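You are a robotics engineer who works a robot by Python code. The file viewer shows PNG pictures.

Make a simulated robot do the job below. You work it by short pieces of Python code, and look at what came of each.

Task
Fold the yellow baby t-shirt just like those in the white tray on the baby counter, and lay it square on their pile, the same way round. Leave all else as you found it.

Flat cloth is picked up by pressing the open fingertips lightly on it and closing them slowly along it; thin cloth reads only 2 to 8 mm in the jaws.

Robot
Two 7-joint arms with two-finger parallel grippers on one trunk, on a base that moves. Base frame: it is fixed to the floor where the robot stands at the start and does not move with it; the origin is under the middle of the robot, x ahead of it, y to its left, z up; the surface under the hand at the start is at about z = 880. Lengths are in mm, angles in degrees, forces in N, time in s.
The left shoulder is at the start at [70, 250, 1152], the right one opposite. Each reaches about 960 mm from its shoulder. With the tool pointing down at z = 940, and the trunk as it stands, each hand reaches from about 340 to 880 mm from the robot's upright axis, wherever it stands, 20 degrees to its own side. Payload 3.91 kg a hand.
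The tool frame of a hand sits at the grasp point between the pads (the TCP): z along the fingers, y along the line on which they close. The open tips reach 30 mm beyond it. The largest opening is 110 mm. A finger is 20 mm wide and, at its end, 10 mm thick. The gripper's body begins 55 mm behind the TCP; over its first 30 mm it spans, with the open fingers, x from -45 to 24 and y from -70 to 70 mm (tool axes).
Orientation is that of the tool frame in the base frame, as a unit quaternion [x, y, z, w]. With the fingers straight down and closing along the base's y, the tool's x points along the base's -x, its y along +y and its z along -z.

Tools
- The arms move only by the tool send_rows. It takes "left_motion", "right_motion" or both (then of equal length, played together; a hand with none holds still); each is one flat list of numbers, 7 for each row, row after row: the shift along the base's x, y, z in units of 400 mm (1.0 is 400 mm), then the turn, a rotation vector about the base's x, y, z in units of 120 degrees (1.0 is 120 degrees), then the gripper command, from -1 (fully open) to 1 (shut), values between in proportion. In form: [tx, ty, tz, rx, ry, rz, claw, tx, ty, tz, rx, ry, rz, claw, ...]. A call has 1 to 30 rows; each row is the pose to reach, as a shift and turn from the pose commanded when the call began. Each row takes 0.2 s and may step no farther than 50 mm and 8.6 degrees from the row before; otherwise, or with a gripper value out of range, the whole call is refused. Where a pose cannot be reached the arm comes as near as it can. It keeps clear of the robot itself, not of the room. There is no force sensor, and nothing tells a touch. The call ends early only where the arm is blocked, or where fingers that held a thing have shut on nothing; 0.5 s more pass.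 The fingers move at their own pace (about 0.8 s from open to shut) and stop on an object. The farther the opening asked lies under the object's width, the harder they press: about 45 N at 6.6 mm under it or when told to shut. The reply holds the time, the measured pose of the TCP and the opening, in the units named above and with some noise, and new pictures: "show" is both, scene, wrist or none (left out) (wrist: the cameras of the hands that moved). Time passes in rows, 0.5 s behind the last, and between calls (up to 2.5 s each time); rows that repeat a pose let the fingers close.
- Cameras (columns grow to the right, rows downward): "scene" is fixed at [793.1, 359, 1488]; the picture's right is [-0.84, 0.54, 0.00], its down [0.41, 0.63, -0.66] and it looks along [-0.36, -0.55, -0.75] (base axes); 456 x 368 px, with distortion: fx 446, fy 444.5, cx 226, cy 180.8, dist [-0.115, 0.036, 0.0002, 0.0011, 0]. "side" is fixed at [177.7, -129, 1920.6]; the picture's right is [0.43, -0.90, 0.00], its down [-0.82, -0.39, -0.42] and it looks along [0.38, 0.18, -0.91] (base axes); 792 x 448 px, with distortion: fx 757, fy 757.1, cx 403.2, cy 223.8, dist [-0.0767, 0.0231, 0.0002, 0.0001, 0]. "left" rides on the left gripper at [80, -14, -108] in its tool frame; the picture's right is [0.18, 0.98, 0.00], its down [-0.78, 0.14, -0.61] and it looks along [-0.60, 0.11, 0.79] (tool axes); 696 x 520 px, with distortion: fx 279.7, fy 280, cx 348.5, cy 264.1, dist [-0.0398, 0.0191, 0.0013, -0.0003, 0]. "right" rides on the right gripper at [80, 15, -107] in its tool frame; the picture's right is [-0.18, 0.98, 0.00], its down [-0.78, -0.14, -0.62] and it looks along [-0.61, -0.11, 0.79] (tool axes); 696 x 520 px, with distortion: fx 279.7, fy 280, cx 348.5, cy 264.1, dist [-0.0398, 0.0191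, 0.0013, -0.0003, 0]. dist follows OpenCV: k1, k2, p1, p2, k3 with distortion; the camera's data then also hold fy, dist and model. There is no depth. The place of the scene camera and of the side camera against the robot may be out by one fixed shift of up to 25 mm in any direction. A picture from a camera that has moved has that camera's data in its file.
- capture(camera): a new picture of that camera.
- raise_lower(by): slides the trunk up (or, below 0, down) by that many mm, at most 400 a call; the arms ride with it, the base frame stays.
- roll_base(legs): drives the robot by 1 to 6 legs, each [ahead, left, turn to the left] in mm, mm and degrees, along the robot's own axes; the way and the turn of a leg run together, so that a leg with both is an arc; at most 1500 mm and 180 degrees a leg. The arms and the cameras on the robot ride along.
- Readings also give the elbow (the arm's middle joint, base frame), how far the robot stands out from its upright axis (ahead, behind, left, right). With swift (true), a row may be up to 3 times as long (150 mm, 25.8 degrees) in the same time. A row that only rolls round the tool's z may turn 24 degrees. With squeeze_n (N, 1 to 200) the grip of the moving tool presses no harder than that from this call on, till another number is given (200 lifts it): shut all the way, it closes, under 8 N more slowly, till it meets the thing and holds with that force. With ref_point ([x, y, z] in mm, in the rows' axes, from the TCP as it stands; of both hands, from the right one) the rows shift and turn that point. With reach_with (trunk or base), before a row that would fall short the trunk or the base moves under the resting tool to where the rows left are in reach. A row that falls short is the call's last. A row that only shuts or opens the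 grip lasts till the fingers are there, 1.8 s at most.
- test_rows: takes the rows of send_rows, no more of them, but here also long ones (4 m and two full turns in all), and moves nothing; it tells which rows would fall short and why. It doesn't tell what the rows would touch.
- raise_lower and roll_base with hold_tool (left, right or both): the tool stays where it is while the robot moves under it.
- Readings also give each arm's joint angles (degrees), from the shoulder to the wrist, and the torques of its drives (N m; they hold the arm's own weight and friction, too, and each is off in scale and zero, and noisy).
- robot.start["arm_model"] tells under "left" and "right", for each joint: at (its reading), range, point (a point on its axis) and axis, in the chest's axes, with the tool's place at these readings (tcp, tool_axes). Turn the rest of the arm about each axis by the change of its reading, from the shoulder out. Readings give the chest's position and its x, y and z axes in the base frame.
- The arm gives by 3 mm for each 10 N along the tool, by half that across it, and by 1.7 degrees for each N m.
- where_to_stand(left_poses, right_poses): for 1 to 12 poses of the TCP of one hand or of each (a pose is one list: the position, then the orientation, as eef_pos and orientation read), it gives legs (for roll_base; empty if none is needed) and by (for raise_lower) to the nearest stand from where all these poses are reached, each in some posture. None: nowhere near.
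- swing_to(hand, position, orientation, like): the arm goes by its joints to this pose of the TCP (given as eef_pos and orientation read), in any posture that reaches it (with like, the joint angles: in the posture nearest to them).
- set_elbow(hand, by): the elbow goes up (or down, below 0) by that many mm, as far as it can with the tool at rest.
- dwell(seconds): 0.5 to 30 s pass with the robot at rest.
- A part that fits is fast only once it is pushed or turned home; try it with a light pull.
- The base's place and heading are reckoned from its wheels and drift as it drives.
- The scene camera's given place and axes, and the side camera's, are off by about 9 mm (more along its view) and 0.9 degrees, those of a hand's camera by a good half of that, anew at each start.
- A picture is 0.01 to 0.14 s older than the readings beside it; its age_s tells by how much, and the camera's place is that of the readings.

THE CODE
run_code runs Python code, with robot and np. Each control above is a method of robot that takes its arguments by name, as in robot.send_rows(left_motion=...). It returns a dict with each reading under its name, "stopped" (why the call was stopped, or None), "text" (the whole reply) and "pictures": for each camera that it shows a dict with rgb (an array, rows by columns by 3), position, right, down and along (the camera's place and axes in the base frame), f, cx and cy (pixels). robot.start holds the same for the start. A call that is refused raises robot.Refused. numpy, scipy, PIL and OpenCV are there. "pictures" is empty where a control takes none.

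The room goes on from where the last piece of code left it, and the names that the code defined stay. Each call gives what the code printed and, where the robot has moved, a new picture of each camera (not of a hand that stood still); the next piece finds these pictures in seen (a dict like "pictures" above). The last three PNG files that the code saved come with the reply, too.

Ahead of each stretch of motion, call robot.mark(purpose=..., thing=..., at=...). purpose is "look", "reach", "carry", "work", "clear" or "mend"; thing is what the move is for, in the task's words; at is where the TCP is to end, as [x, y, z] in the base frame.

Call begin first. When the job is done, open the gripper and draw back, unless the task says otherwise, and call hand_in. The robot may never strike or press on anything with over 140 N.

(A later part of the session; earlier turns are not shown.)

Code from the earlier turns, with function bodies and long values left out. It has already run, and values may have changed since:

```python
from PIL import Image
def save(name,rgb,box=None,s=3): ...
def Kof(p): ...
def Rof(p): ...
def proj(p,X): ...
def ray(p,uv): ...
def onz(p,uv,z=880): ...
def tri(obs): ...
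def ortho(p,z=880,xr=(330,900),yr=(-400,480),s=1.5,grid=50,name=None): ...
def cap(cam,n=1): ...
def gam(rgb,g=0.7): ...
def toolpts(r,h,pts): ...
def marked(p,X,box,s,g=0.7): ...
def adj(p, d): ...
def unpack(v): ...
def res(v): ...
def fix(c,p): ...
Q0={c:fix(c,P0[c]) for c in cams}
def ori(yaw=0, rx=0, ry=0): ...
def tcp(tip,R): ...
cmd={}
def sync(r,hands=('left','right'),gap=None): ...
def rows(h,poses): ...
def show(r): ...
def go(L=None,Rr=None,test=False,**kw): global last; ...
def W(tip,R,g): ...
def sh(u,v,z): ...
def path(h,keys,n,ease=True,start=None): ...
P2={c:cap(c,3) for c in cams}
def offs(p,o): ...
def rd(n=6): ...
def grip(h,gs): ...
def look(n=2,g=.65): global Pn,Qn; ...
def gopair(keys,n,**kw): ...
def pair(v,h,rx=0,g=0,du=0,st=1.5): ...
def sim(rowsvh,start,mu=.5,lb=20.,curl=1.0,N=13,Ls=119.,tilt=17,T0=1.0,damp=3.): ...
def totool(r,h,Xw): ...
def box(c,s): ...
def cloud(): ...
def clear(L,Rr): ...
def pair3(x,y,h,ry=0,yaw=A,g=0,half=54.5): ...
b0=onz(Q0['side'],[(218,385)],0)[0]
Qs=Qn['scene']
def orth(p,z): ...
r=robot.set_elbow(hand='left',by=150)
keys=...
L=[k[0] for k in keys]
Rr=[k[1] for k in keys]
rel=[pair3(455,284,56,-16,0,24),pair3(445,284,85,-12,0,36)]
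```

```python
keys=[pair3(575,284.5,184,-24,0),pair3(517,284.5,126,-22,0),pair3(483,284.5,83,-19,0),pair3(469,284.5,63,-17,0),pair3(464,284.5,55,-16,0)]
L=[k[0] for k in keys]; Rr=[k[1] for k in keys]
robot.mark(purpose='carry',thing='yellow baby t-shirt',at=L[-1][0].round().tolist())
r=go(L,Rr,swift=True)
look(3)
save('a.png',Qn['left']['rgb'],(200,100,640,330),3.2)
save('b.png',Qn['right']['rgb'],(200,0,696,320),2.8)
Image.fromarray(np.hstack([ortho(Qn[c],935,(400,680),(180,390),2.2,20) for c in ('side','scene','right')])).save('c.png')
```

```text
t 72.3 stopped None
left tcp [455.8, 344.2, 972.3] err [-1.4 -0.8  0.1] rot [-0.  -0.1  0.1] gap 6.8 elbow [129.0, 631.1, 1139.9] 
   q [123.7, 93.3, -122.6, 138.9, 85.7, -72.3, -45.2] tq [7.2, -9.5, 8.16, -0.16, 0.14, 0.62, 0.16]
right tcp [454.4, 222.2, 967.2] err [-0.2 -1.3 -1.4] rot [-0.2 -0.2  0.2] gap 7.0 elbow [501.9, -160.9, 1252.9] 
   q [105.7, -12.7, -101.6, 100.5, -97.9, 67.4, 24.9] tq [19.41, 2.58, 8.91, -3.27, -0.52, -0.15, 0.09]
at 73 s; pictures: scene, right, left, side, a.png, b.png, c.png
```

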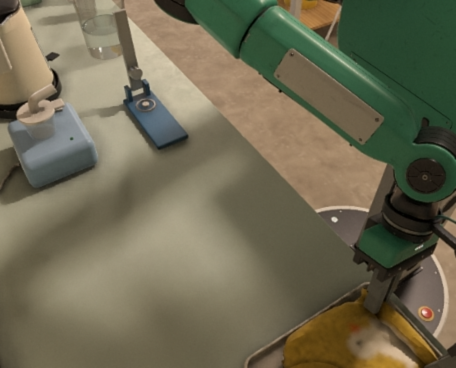

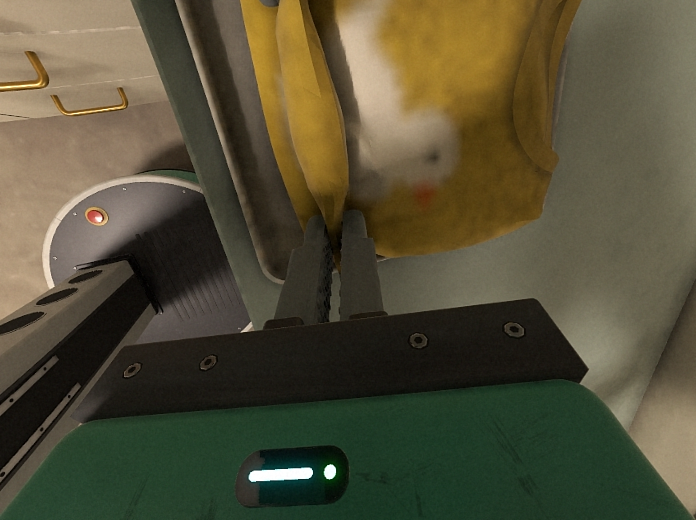

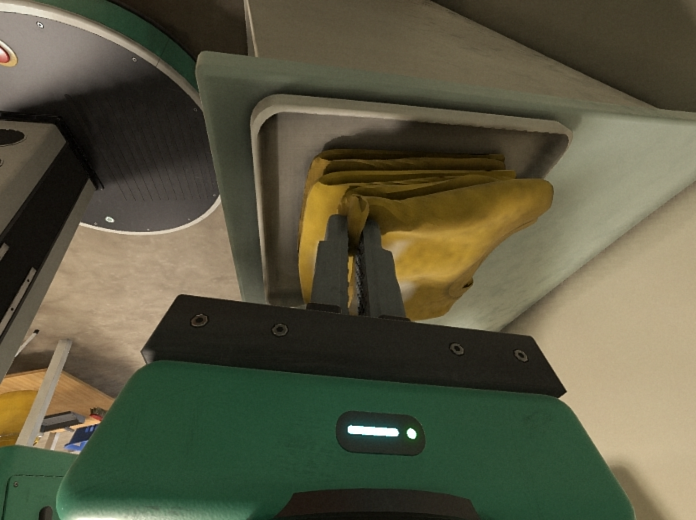

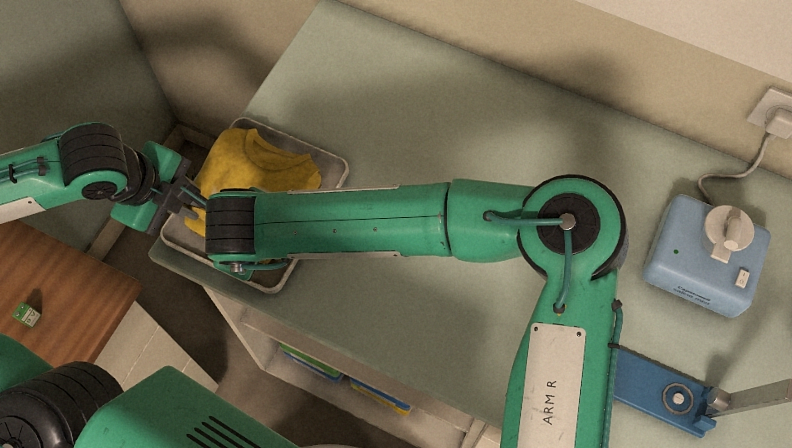

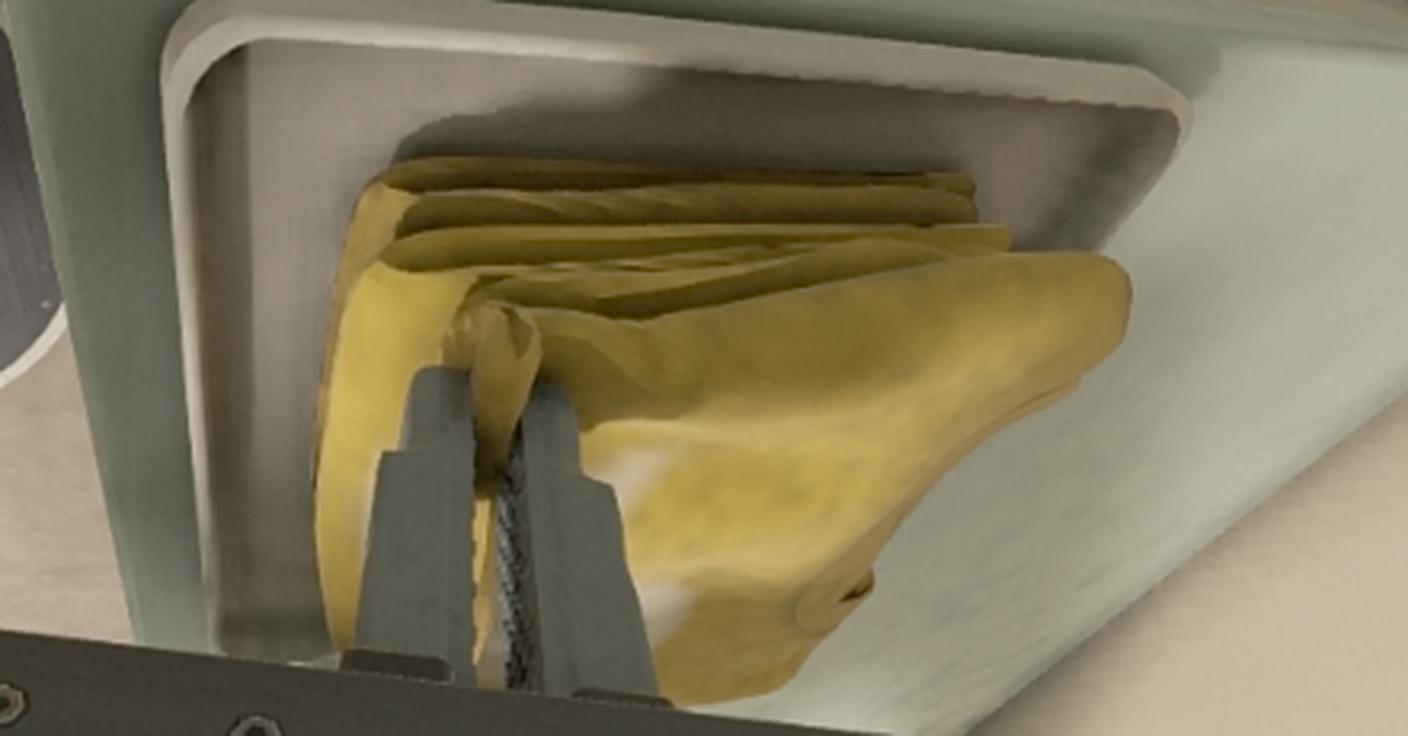

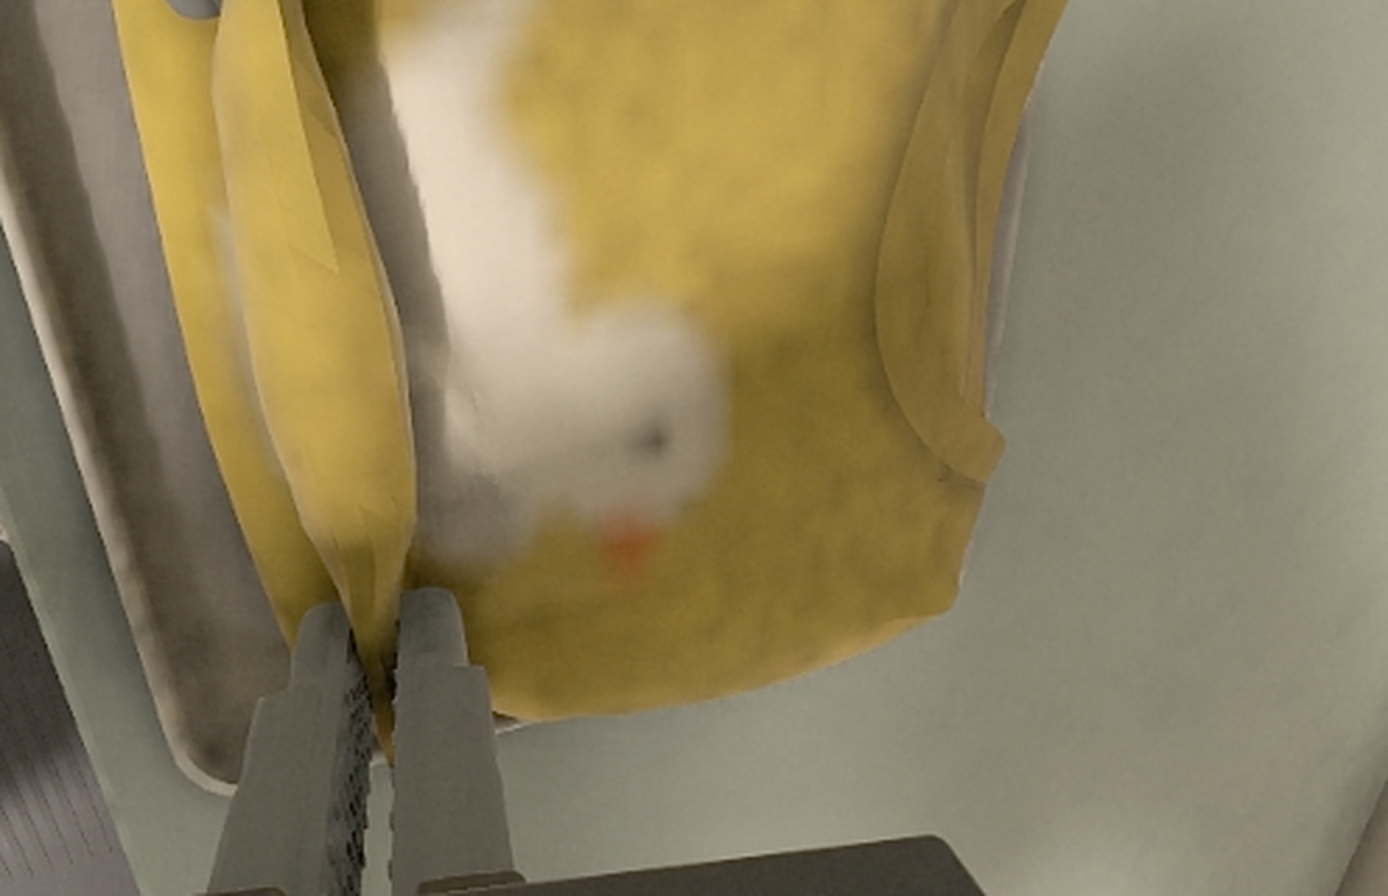

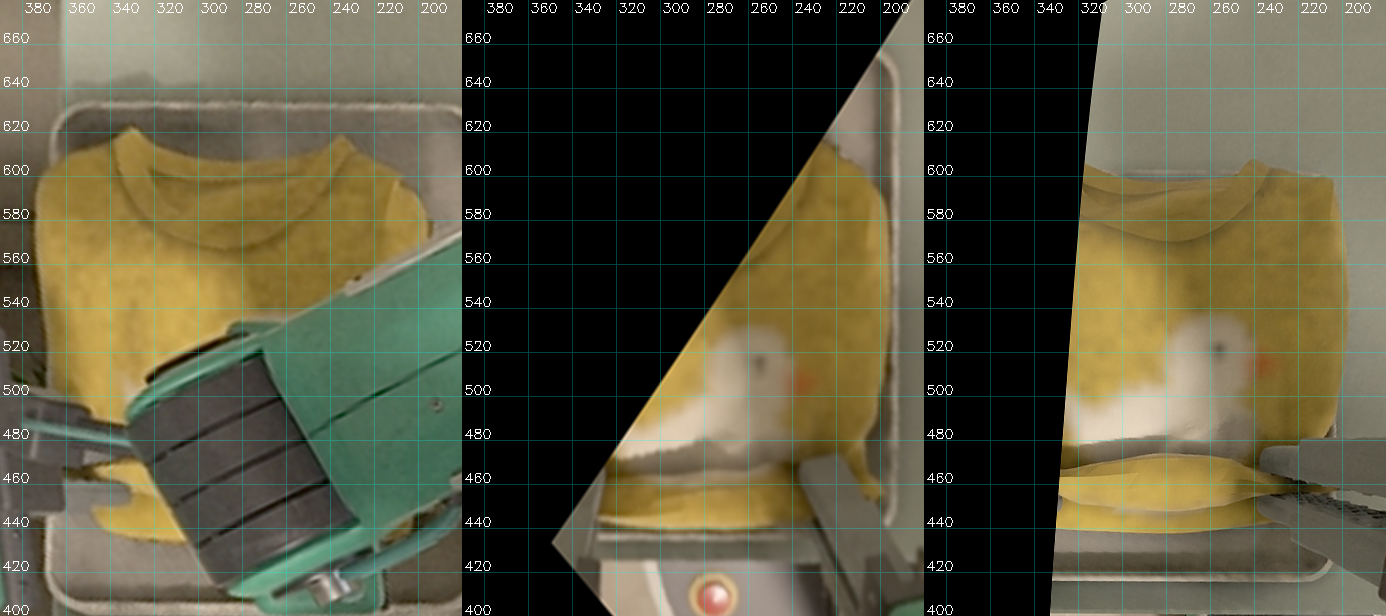

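```python
look(5)
sp=lambda x,y,z=935: proj(Qn['side'],[x,y,z])[0]
print('colL',tri([(Qn['side'],sp(622,330.5)),(Qn['left'],(537,219.5))]))
print('colR',tri([(Qn['side'],sp(619,235)),(Qn['right'],(558,159)),(Qn['left'],(472.5,282.5))]))
print('eye',tri([(Qn['right'],(433,156)),(Qn['scene'],proj(Qn['scene'],[515.5,255.5,935])[0])]))
save('a.png',Qn['side']['rgb'],(170,110,340,230),8)
save('b.png',gam(Pn['left']['rgb'],.5),(330,140,570,260),6)
save('c.png',Qn['scene']['rgb'],(260,270,456,368),7)
```

```text
colL (array([623.7, 332.1, 933.2]), [1.0, 1.0])
colR (array([622.3, 238.1, 925.4]), [1.0, 2.6, 1.7])
eye (array([518.1, 256.9, 940.5]), [0.6, 0.6])
at 73 s; pictures: a.png, b.png, c.png
```

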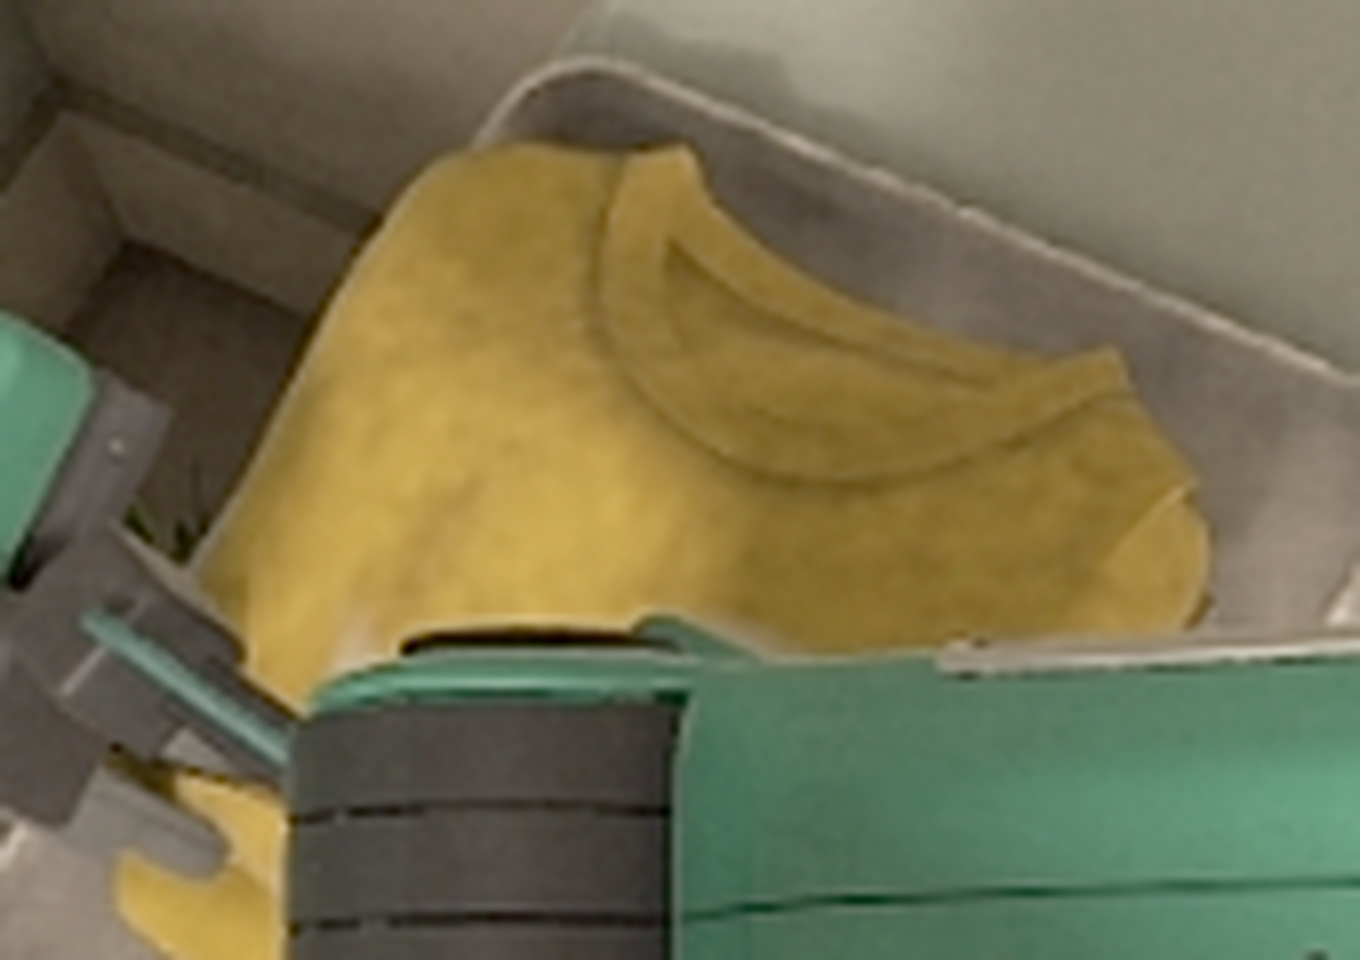

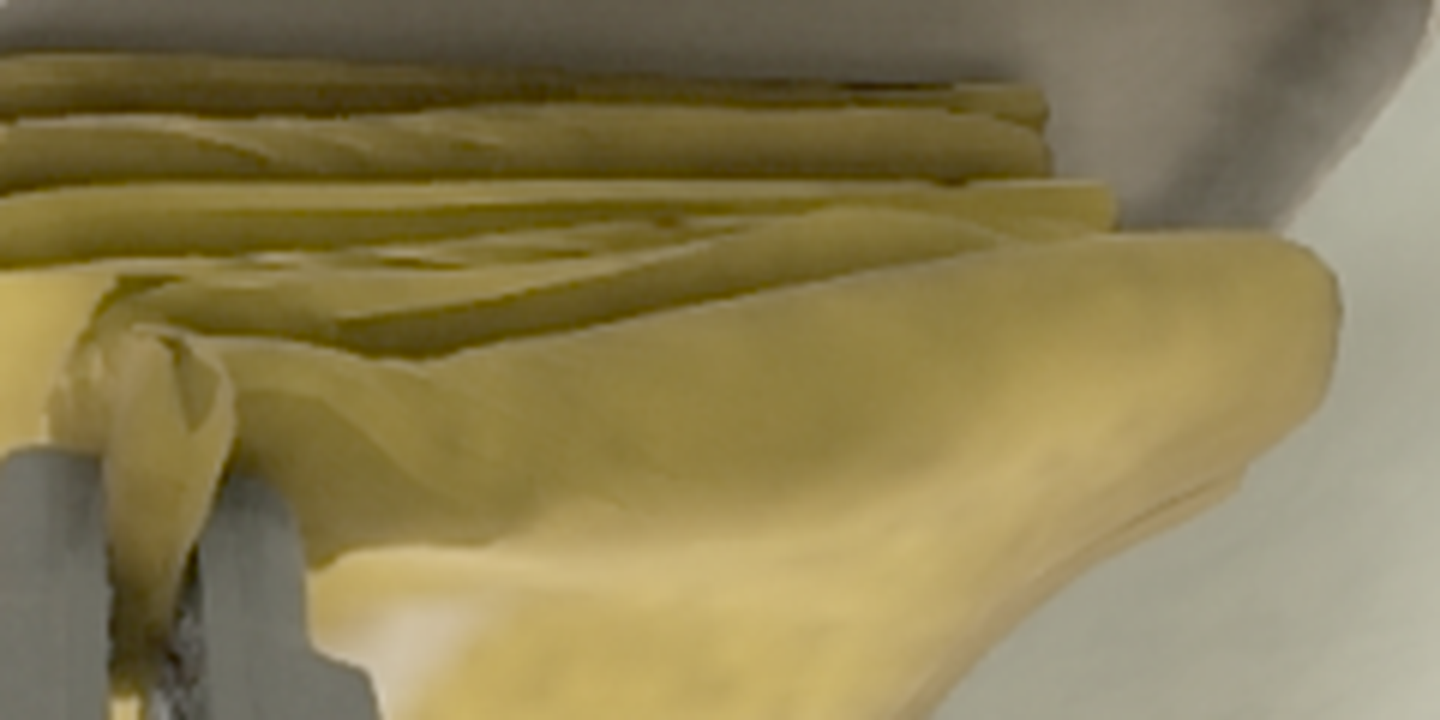

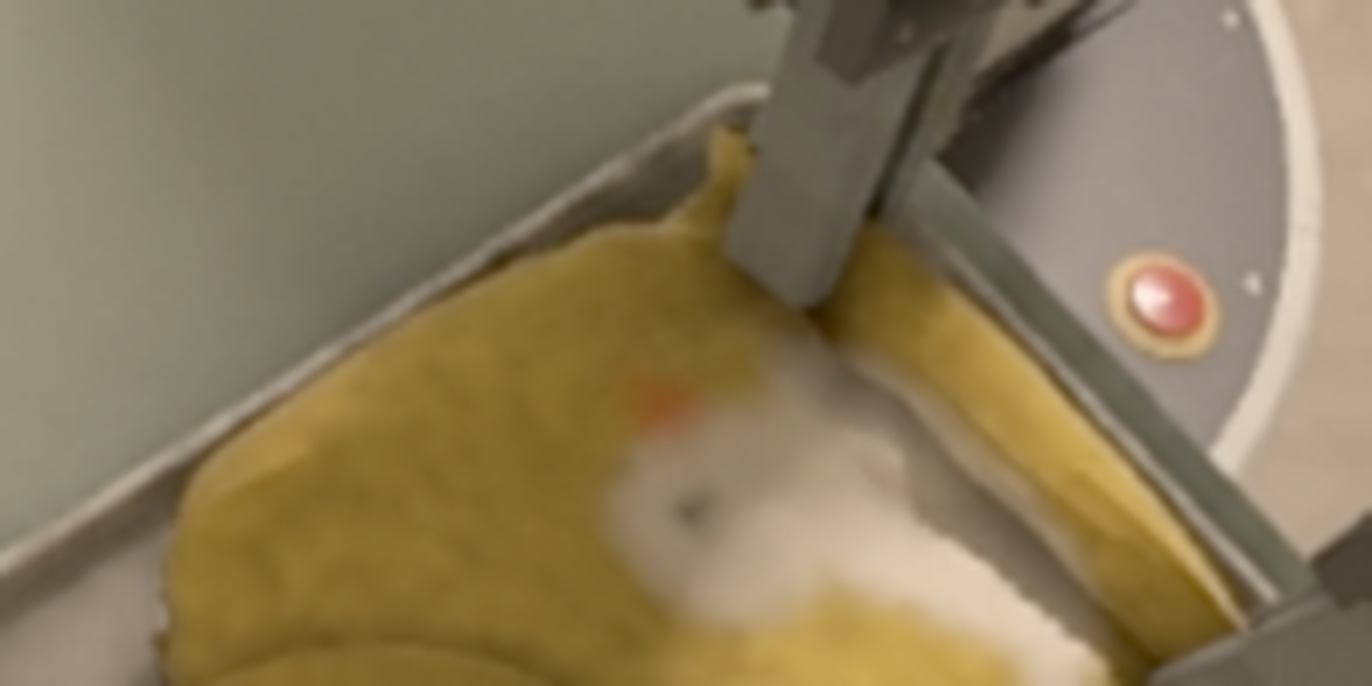

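```python
keys=[pair3(461,283.5,52,-15,0),pair3(459,283.2,49,-14,0)]
L=[k[0] for k in keys]; Rr=[k[1] for k in keys]
rel=[pair3(456,283.2,50,-13.5,0,16),pair3(451,283.2,52,-12.5,0,28),pair3(448,283.2,56,-12,0,34),pair3(445,283.2,70,-10,0,38),pair3(445,283.2,92,-8,0,42,56),pair3(452,283.2,115,-6,0,50,60),pair3(462,283.2,130,-5,0,60,64)]
L2=[k[0] for k in rel]; R2=[k[1] for k in rel]
print(clear(L+L2,Rr+R2)); go(L+L2,Rr+R2,test=True)
robot.mark(purpose='carry',thing='yellow baby t-shirt',at=L[-1][0].round().tolist())
r=go(L,Rr)
robot.mark(purpose='clear',thing='yellow baby t-shirt',at=L2[-1][0].round().tolist())
r=go(L2,R2)
look(4)
save('a.png',Qn['left']['rgb'],(220,20,640,300),3.3)
save('b.png',Qn['right']['rgb'],(200,0,620,300),3.3)
Image.fromarray(np.hstack([ortho(Qn[c],940,(400,680),(180,390),2.2,20) for c in ('left','scene','right')])).save('c.png')
```

```text
[14, 14, 14, 14, 14, 14, 17, 24, 32]
every row is in reach
t 73.9 stopped None
left tcp [452.9, 343.0, 967.3] err [-0.3 -0.7  0.8] rot [-0.2 -0.4  0.1] gap 6.8 elbow [130.9, 630.9, 1141.9] 
   q [123.1, 92.8, -123.0, 138.5, 86.6, -72.6, -45.1] tq [6.09, -9.22, 6.54, 0.2, 0.53, 0.14, -0.02]
right tcp [451.5, 220.7, 962.5] err [ 0.9 -1.6 -0.4] rot [-0.1 -0.5  0.2] gap 7.3 elbow [505.1, -164.0, 1246.8] 
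   q [104.7, -12.3, -101.6, 100.6, -97.1, 67.0, 24.5] tq [18.77, 2.42, 8.38, -2.11, 0.11, -0.14, 0.16]
t 75.8 stopped None
left tcp [460.1, 351.8, 1048.5] err [-0.7 -1.6  0.3] rot [-0.1  0.  -0.1] gap 59.9 elbow [164.8, 628.9, 1171.0] 
   q [127.4, 86.7, -112.9, 130.8, 105.7, -87.4, -45.8] tq [10.64, -10.1, 7.24, -1.29, 0.18, 0.65, 0.08]
right tcp [458.4, 211.2, 1042.7] err [ 0.3 -1.7 -1.9] rot [ 0.1 -0.2  0.2] gap 60.2 elbow [507.9, -195.2, 1261.9] 
   q [106.2, -7.7, -91.8, 96.9, -82.4, 73.4, 14.5] tq [21.06, 2.81, 10.3, -3.92, -0.25, -0.03, 0.07]
at 76 s; pictures: scene, right, left, side, a.png, b.png, c.png
```

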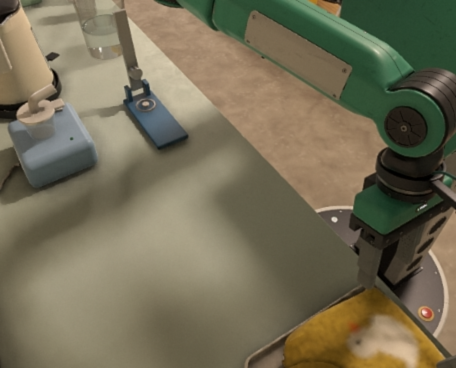

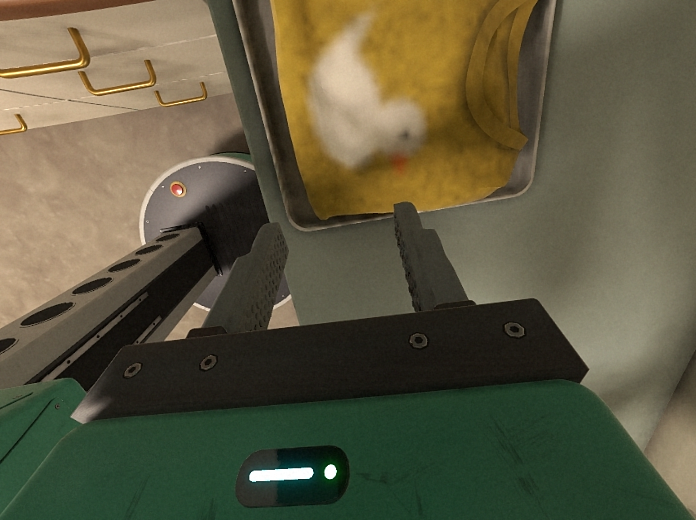

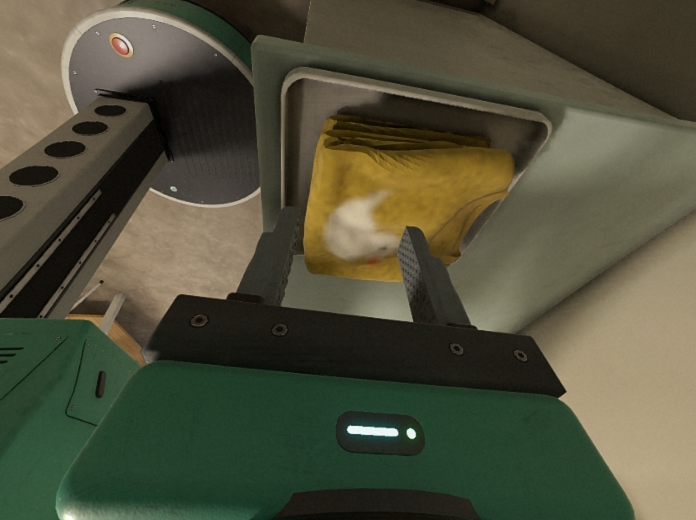

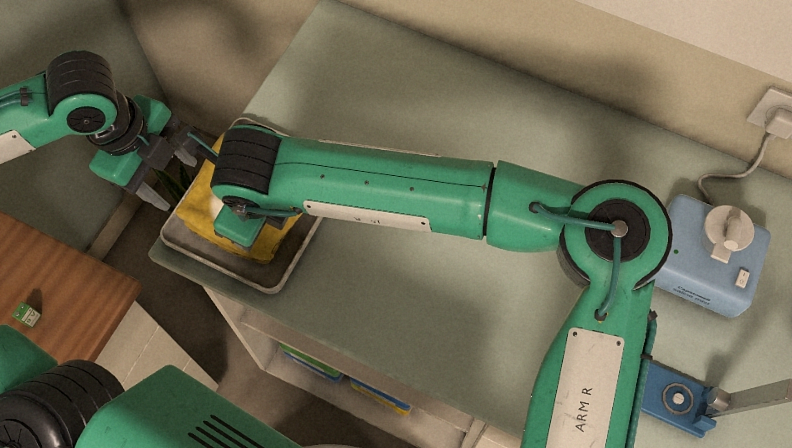

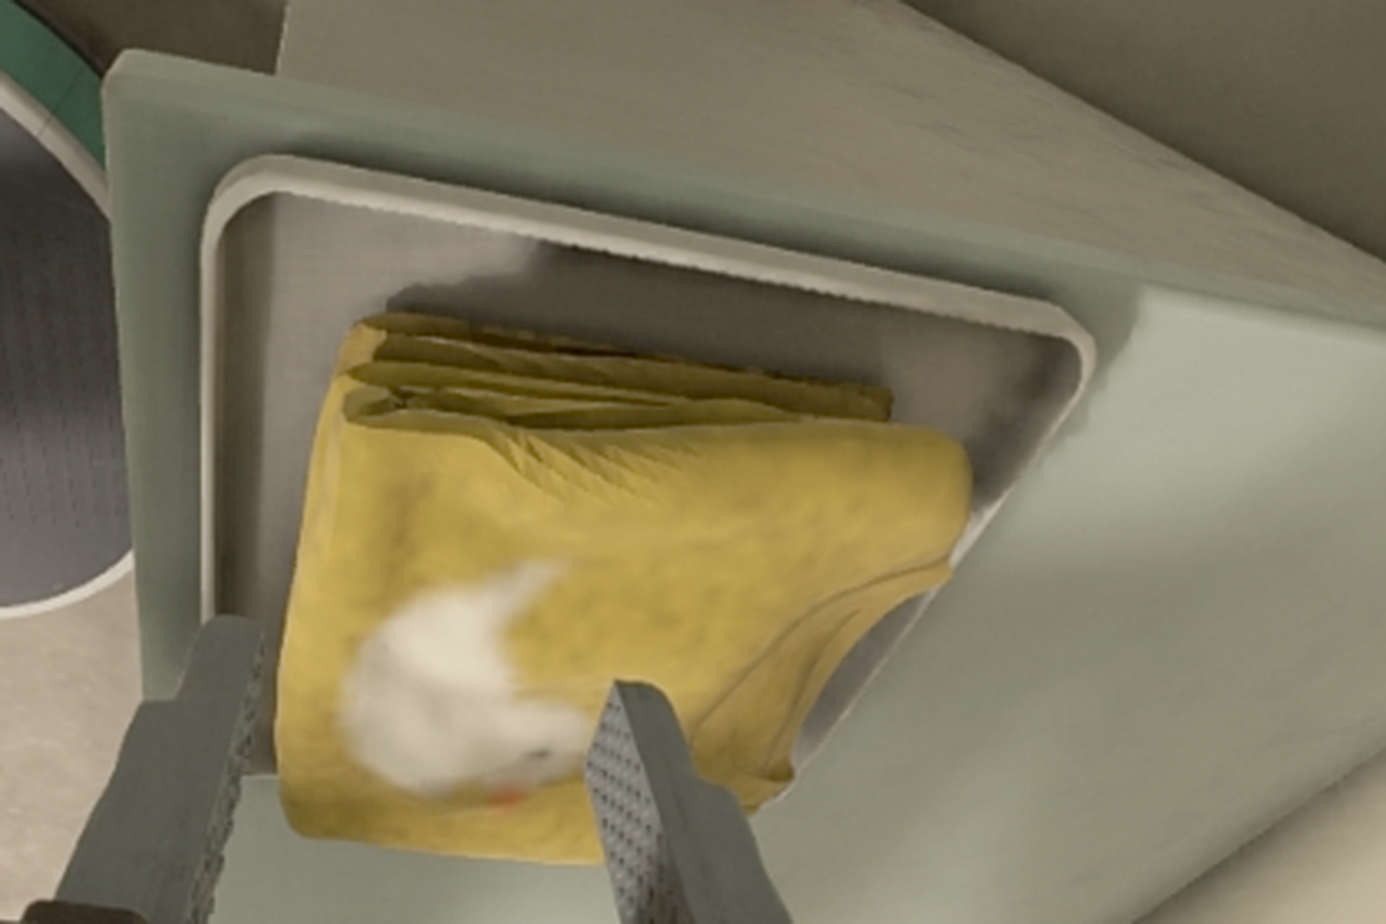

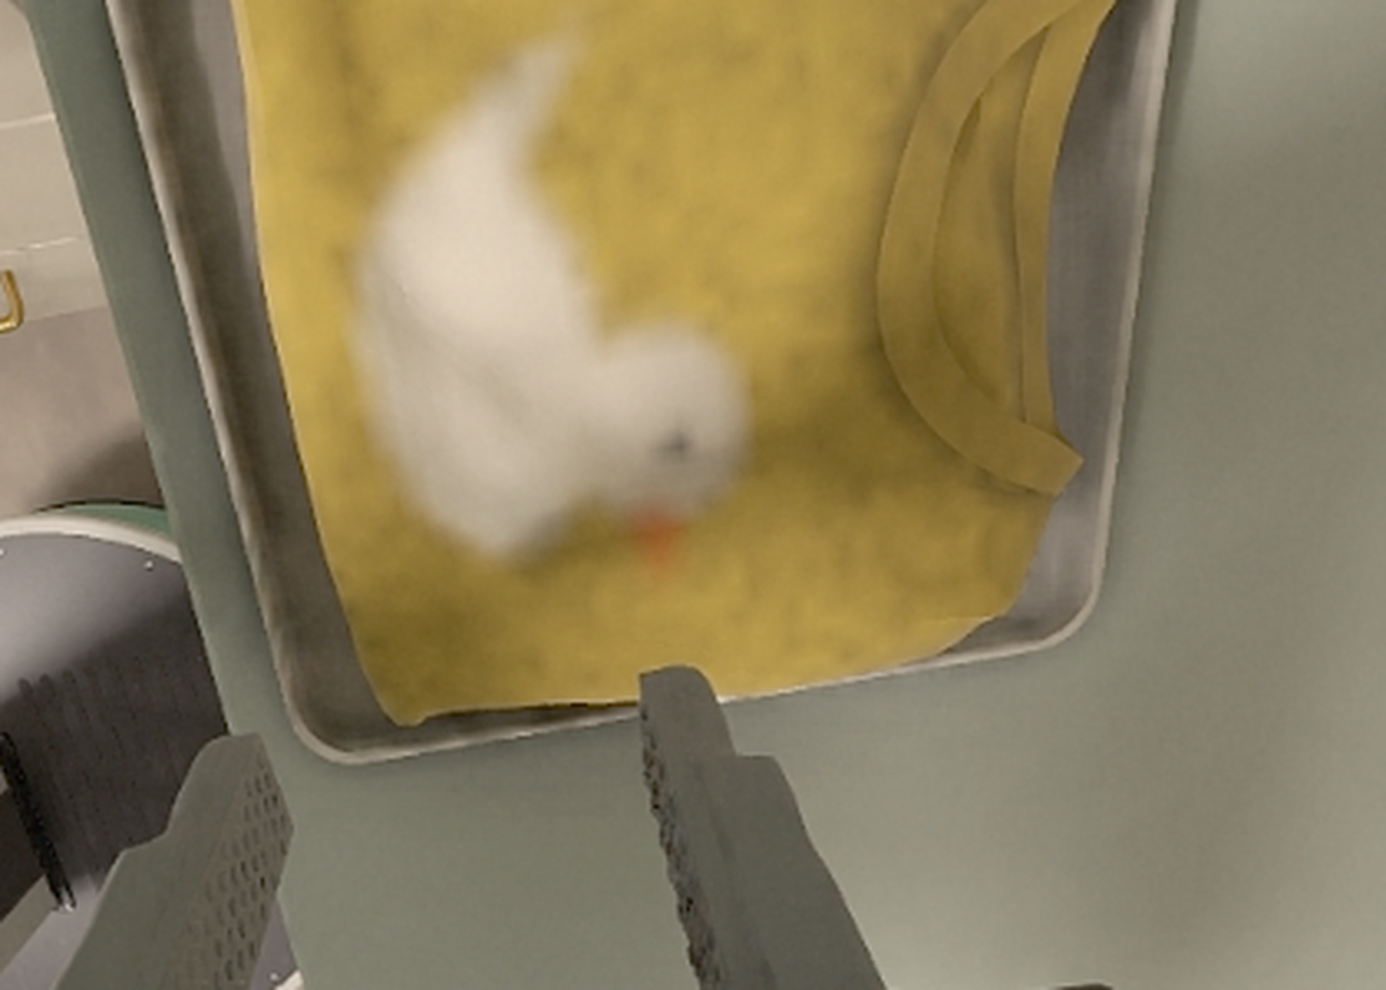

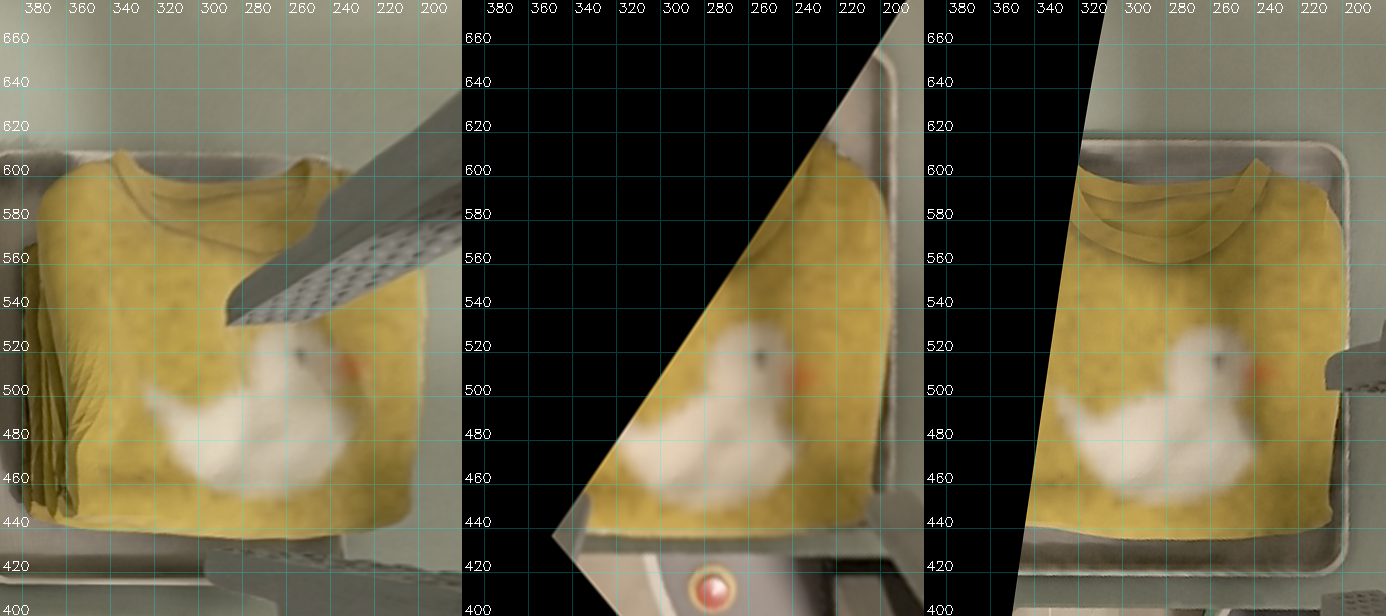

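```python
look(8,g=.8); QA=dict(Qn)
from scipy.ndimage import gaussian_filter, uniform_filter
def hmap(ps,zs=np.arange(915,975,1.5),xr=(430,625),yr=(190,380),w=19):
    sc=[]
    for z in zs:
        I=[]
        for p in ps:
            g=ortho(p,z,xr,yr,1,0).astype(float); g=g[...,0]*.5+g[...,1]*.5+g[...,2]*.3
            I.append(gaussian_filter(g,1.2)-gaussian_filter(g,5))
        a,b=I; sc.append(gaussian_filter(a*b,w/2.5)/np.sqrt(gaussian_filter(a*a,w/2.5)*gaussian_filter(b*b,w/2.5)+1e-6))
    sc=np.array(sc); return zs[sc.argmax(0)],sc.max(0)
def table(H,Cf,th=.5):
    ys=range(365,195,-15); print('    ',' '.join('%4d'%y for y in ys))
    for x in range(610,435,-15): print(x,' ',' '.join(('%4d'%H[625-x,380-y]) if Cf[625-x,380-y]>th else '   .' for y in ys))
table(*hmap([QA['left'],QA['right']])); table(*hmap([QA['scene'],QA['right']]))
save('a.png',gam(Pn['left']['rgb'],.55),(300,95,530,215),6)
```

```text
365  350  335  320  305  290  275  260  245  230  215  200
610      .    .    .    .  933    .    .    .    .    .    .    .
595      .    .    .    .  937  940    .    .    .    .    .    .
580      .    .    .    .    .    .    .    .    .    .    .    .
565      .    .    .    .    .    .    .    .    .    .    .    .
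550      .    .    .    .    .    .    .  964    .    .    .    .
535      .    .    .    .    .    .    .    .    .    .    .  940
520      .    .    .    .    .    .  943  943  943  946    .    .
505      .    .    .    .  949  946  945  943  948  948    .    .
490      .  915    .    .  949  945  943  948  949  949    .    .
475      .  922  922  946  946  942  942  945  946  946    .    .
460      .  925  924  946  948  946  945  945  945  945    .  937
445      .    .  927  946  949  948  946  945  936  928    .    .
      365  350  335  320  305  290  275  260  245  230  215  200
610      .    .    .    .    .    .    .    .    .    .    .    .
595      .    .    .    .    .    .    .    .  916  916    .  922
580      .    .    .    .    .    .    .    .    .    .    .    .
565      .    .    .    .    .    .    .    .    .  940  940    .
550      .    .    .    .    .    .    .    .  940  939  940  934
535      .    .    .    .    .    .  915  939  937  939  973  933
520      .    .    .    .    .    .    .  939  939  939    .    .
505      .  973    .    .    .    .  942  939  942  943    .    .
490    963  967    .    .    .  948  940  942  943  942  960    .
475    954  958    .    .  943  943  942  942  943  942  955    .
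460    945    .    .    .  943  942  943  943  943  942    .    .
445    937    .    .  940  939  939  939  939  939  939    .  919
at 76 s; pictures: a.png
```

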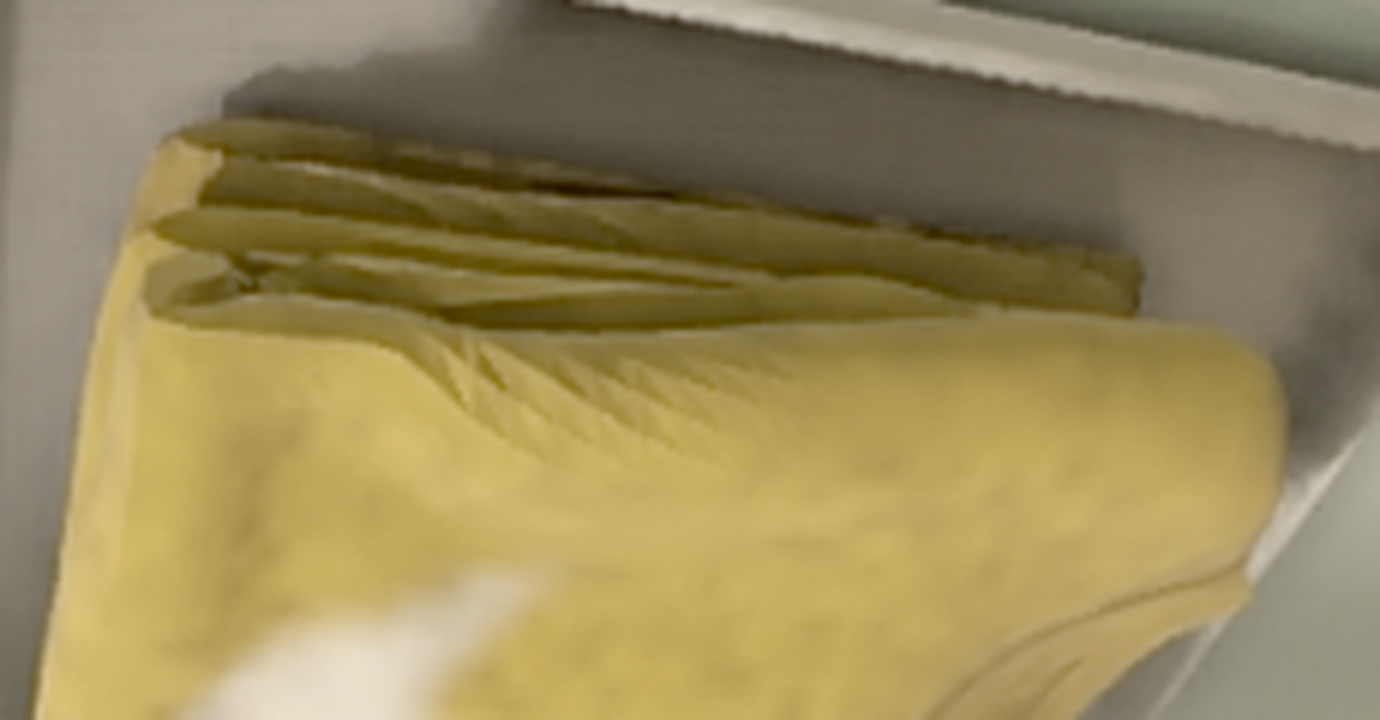

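```python
def tuck(yl,yr,h,g=36,xl=562,xr=548,t=15,ry=0):
    return W([xl+1,yl+1.5,889+h],ori(-90,-t,ry),g),W([xr-.5,yr+1.5,885.4+h],ori(-90,t,ry),g)
keys=[tuck(372,196,118,44,525,518,14,-2),tuck(385,181,80),tuck(384,182,53)]
L=path('left',[k[0] for k in keys],9); Rr=path('right',[k[1] for k in keys],9)
push=[tuck(379,187,50),tuck(373,192,49),tuck(368,197,47.5),tuck(363,202,46.5),tuck(359,206,46)]
L2=[k[0] for k in push]; R2=[k[1] for k in push]
print(clear(L+L2,Rr+R2)); go(L+L2,Rr+R2,test=True)
robot.mark(purpose='work',thing='yellow baby t-shirt',at=L2[-1][0].round().tolist())
r=go(L+L2,Rr+R2)
look(4)
save('a.png',Qn['left']['rgb'],(100,100,540,330),3.2)
save('b.png',Qn['right']['rgb'],(50,0,600,320),2.5)
save('c.png',Qn['side']['rgb'],(150,100,360,300),5)
```

```text
[41, 54, 69, 86, 102, 116, 120, 120, 119, 109, 99, 89, 79, 72]
every row is in reach
t 79.0 stopped None
left tcp [562.1, 367.3, 963.4] err [-0.9 -1.  -0.6] rot [ 0.1  0.1 -0. ] gap 35.1 elbow [248.1, 609.8, 1199.1] 
   q [117.0, 73.6, -121.6, 111.6, 107.2, -73.8, -57.1] tq [15.95, -7.81, 9.66, -0.59, 0.43, 0.2, 0.06]
right tcp [547.8, 198.4, 958.5] err [ 0.3 -1.3 -1.9] rot [-0.  -0.2  0.1] gap 35.1 elbow [525.9, -220.8, 1184.0] 
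   q [95.3, -3.9, -96.5, 86.9, -84.7, 68.5, 0.2] tq [23.85, -0.4, 10.36, -2.53, -0.14, -0.33, 0.01]
at 79 s; pictures: scene, right, left, side, a.png, b.png, c.png
```

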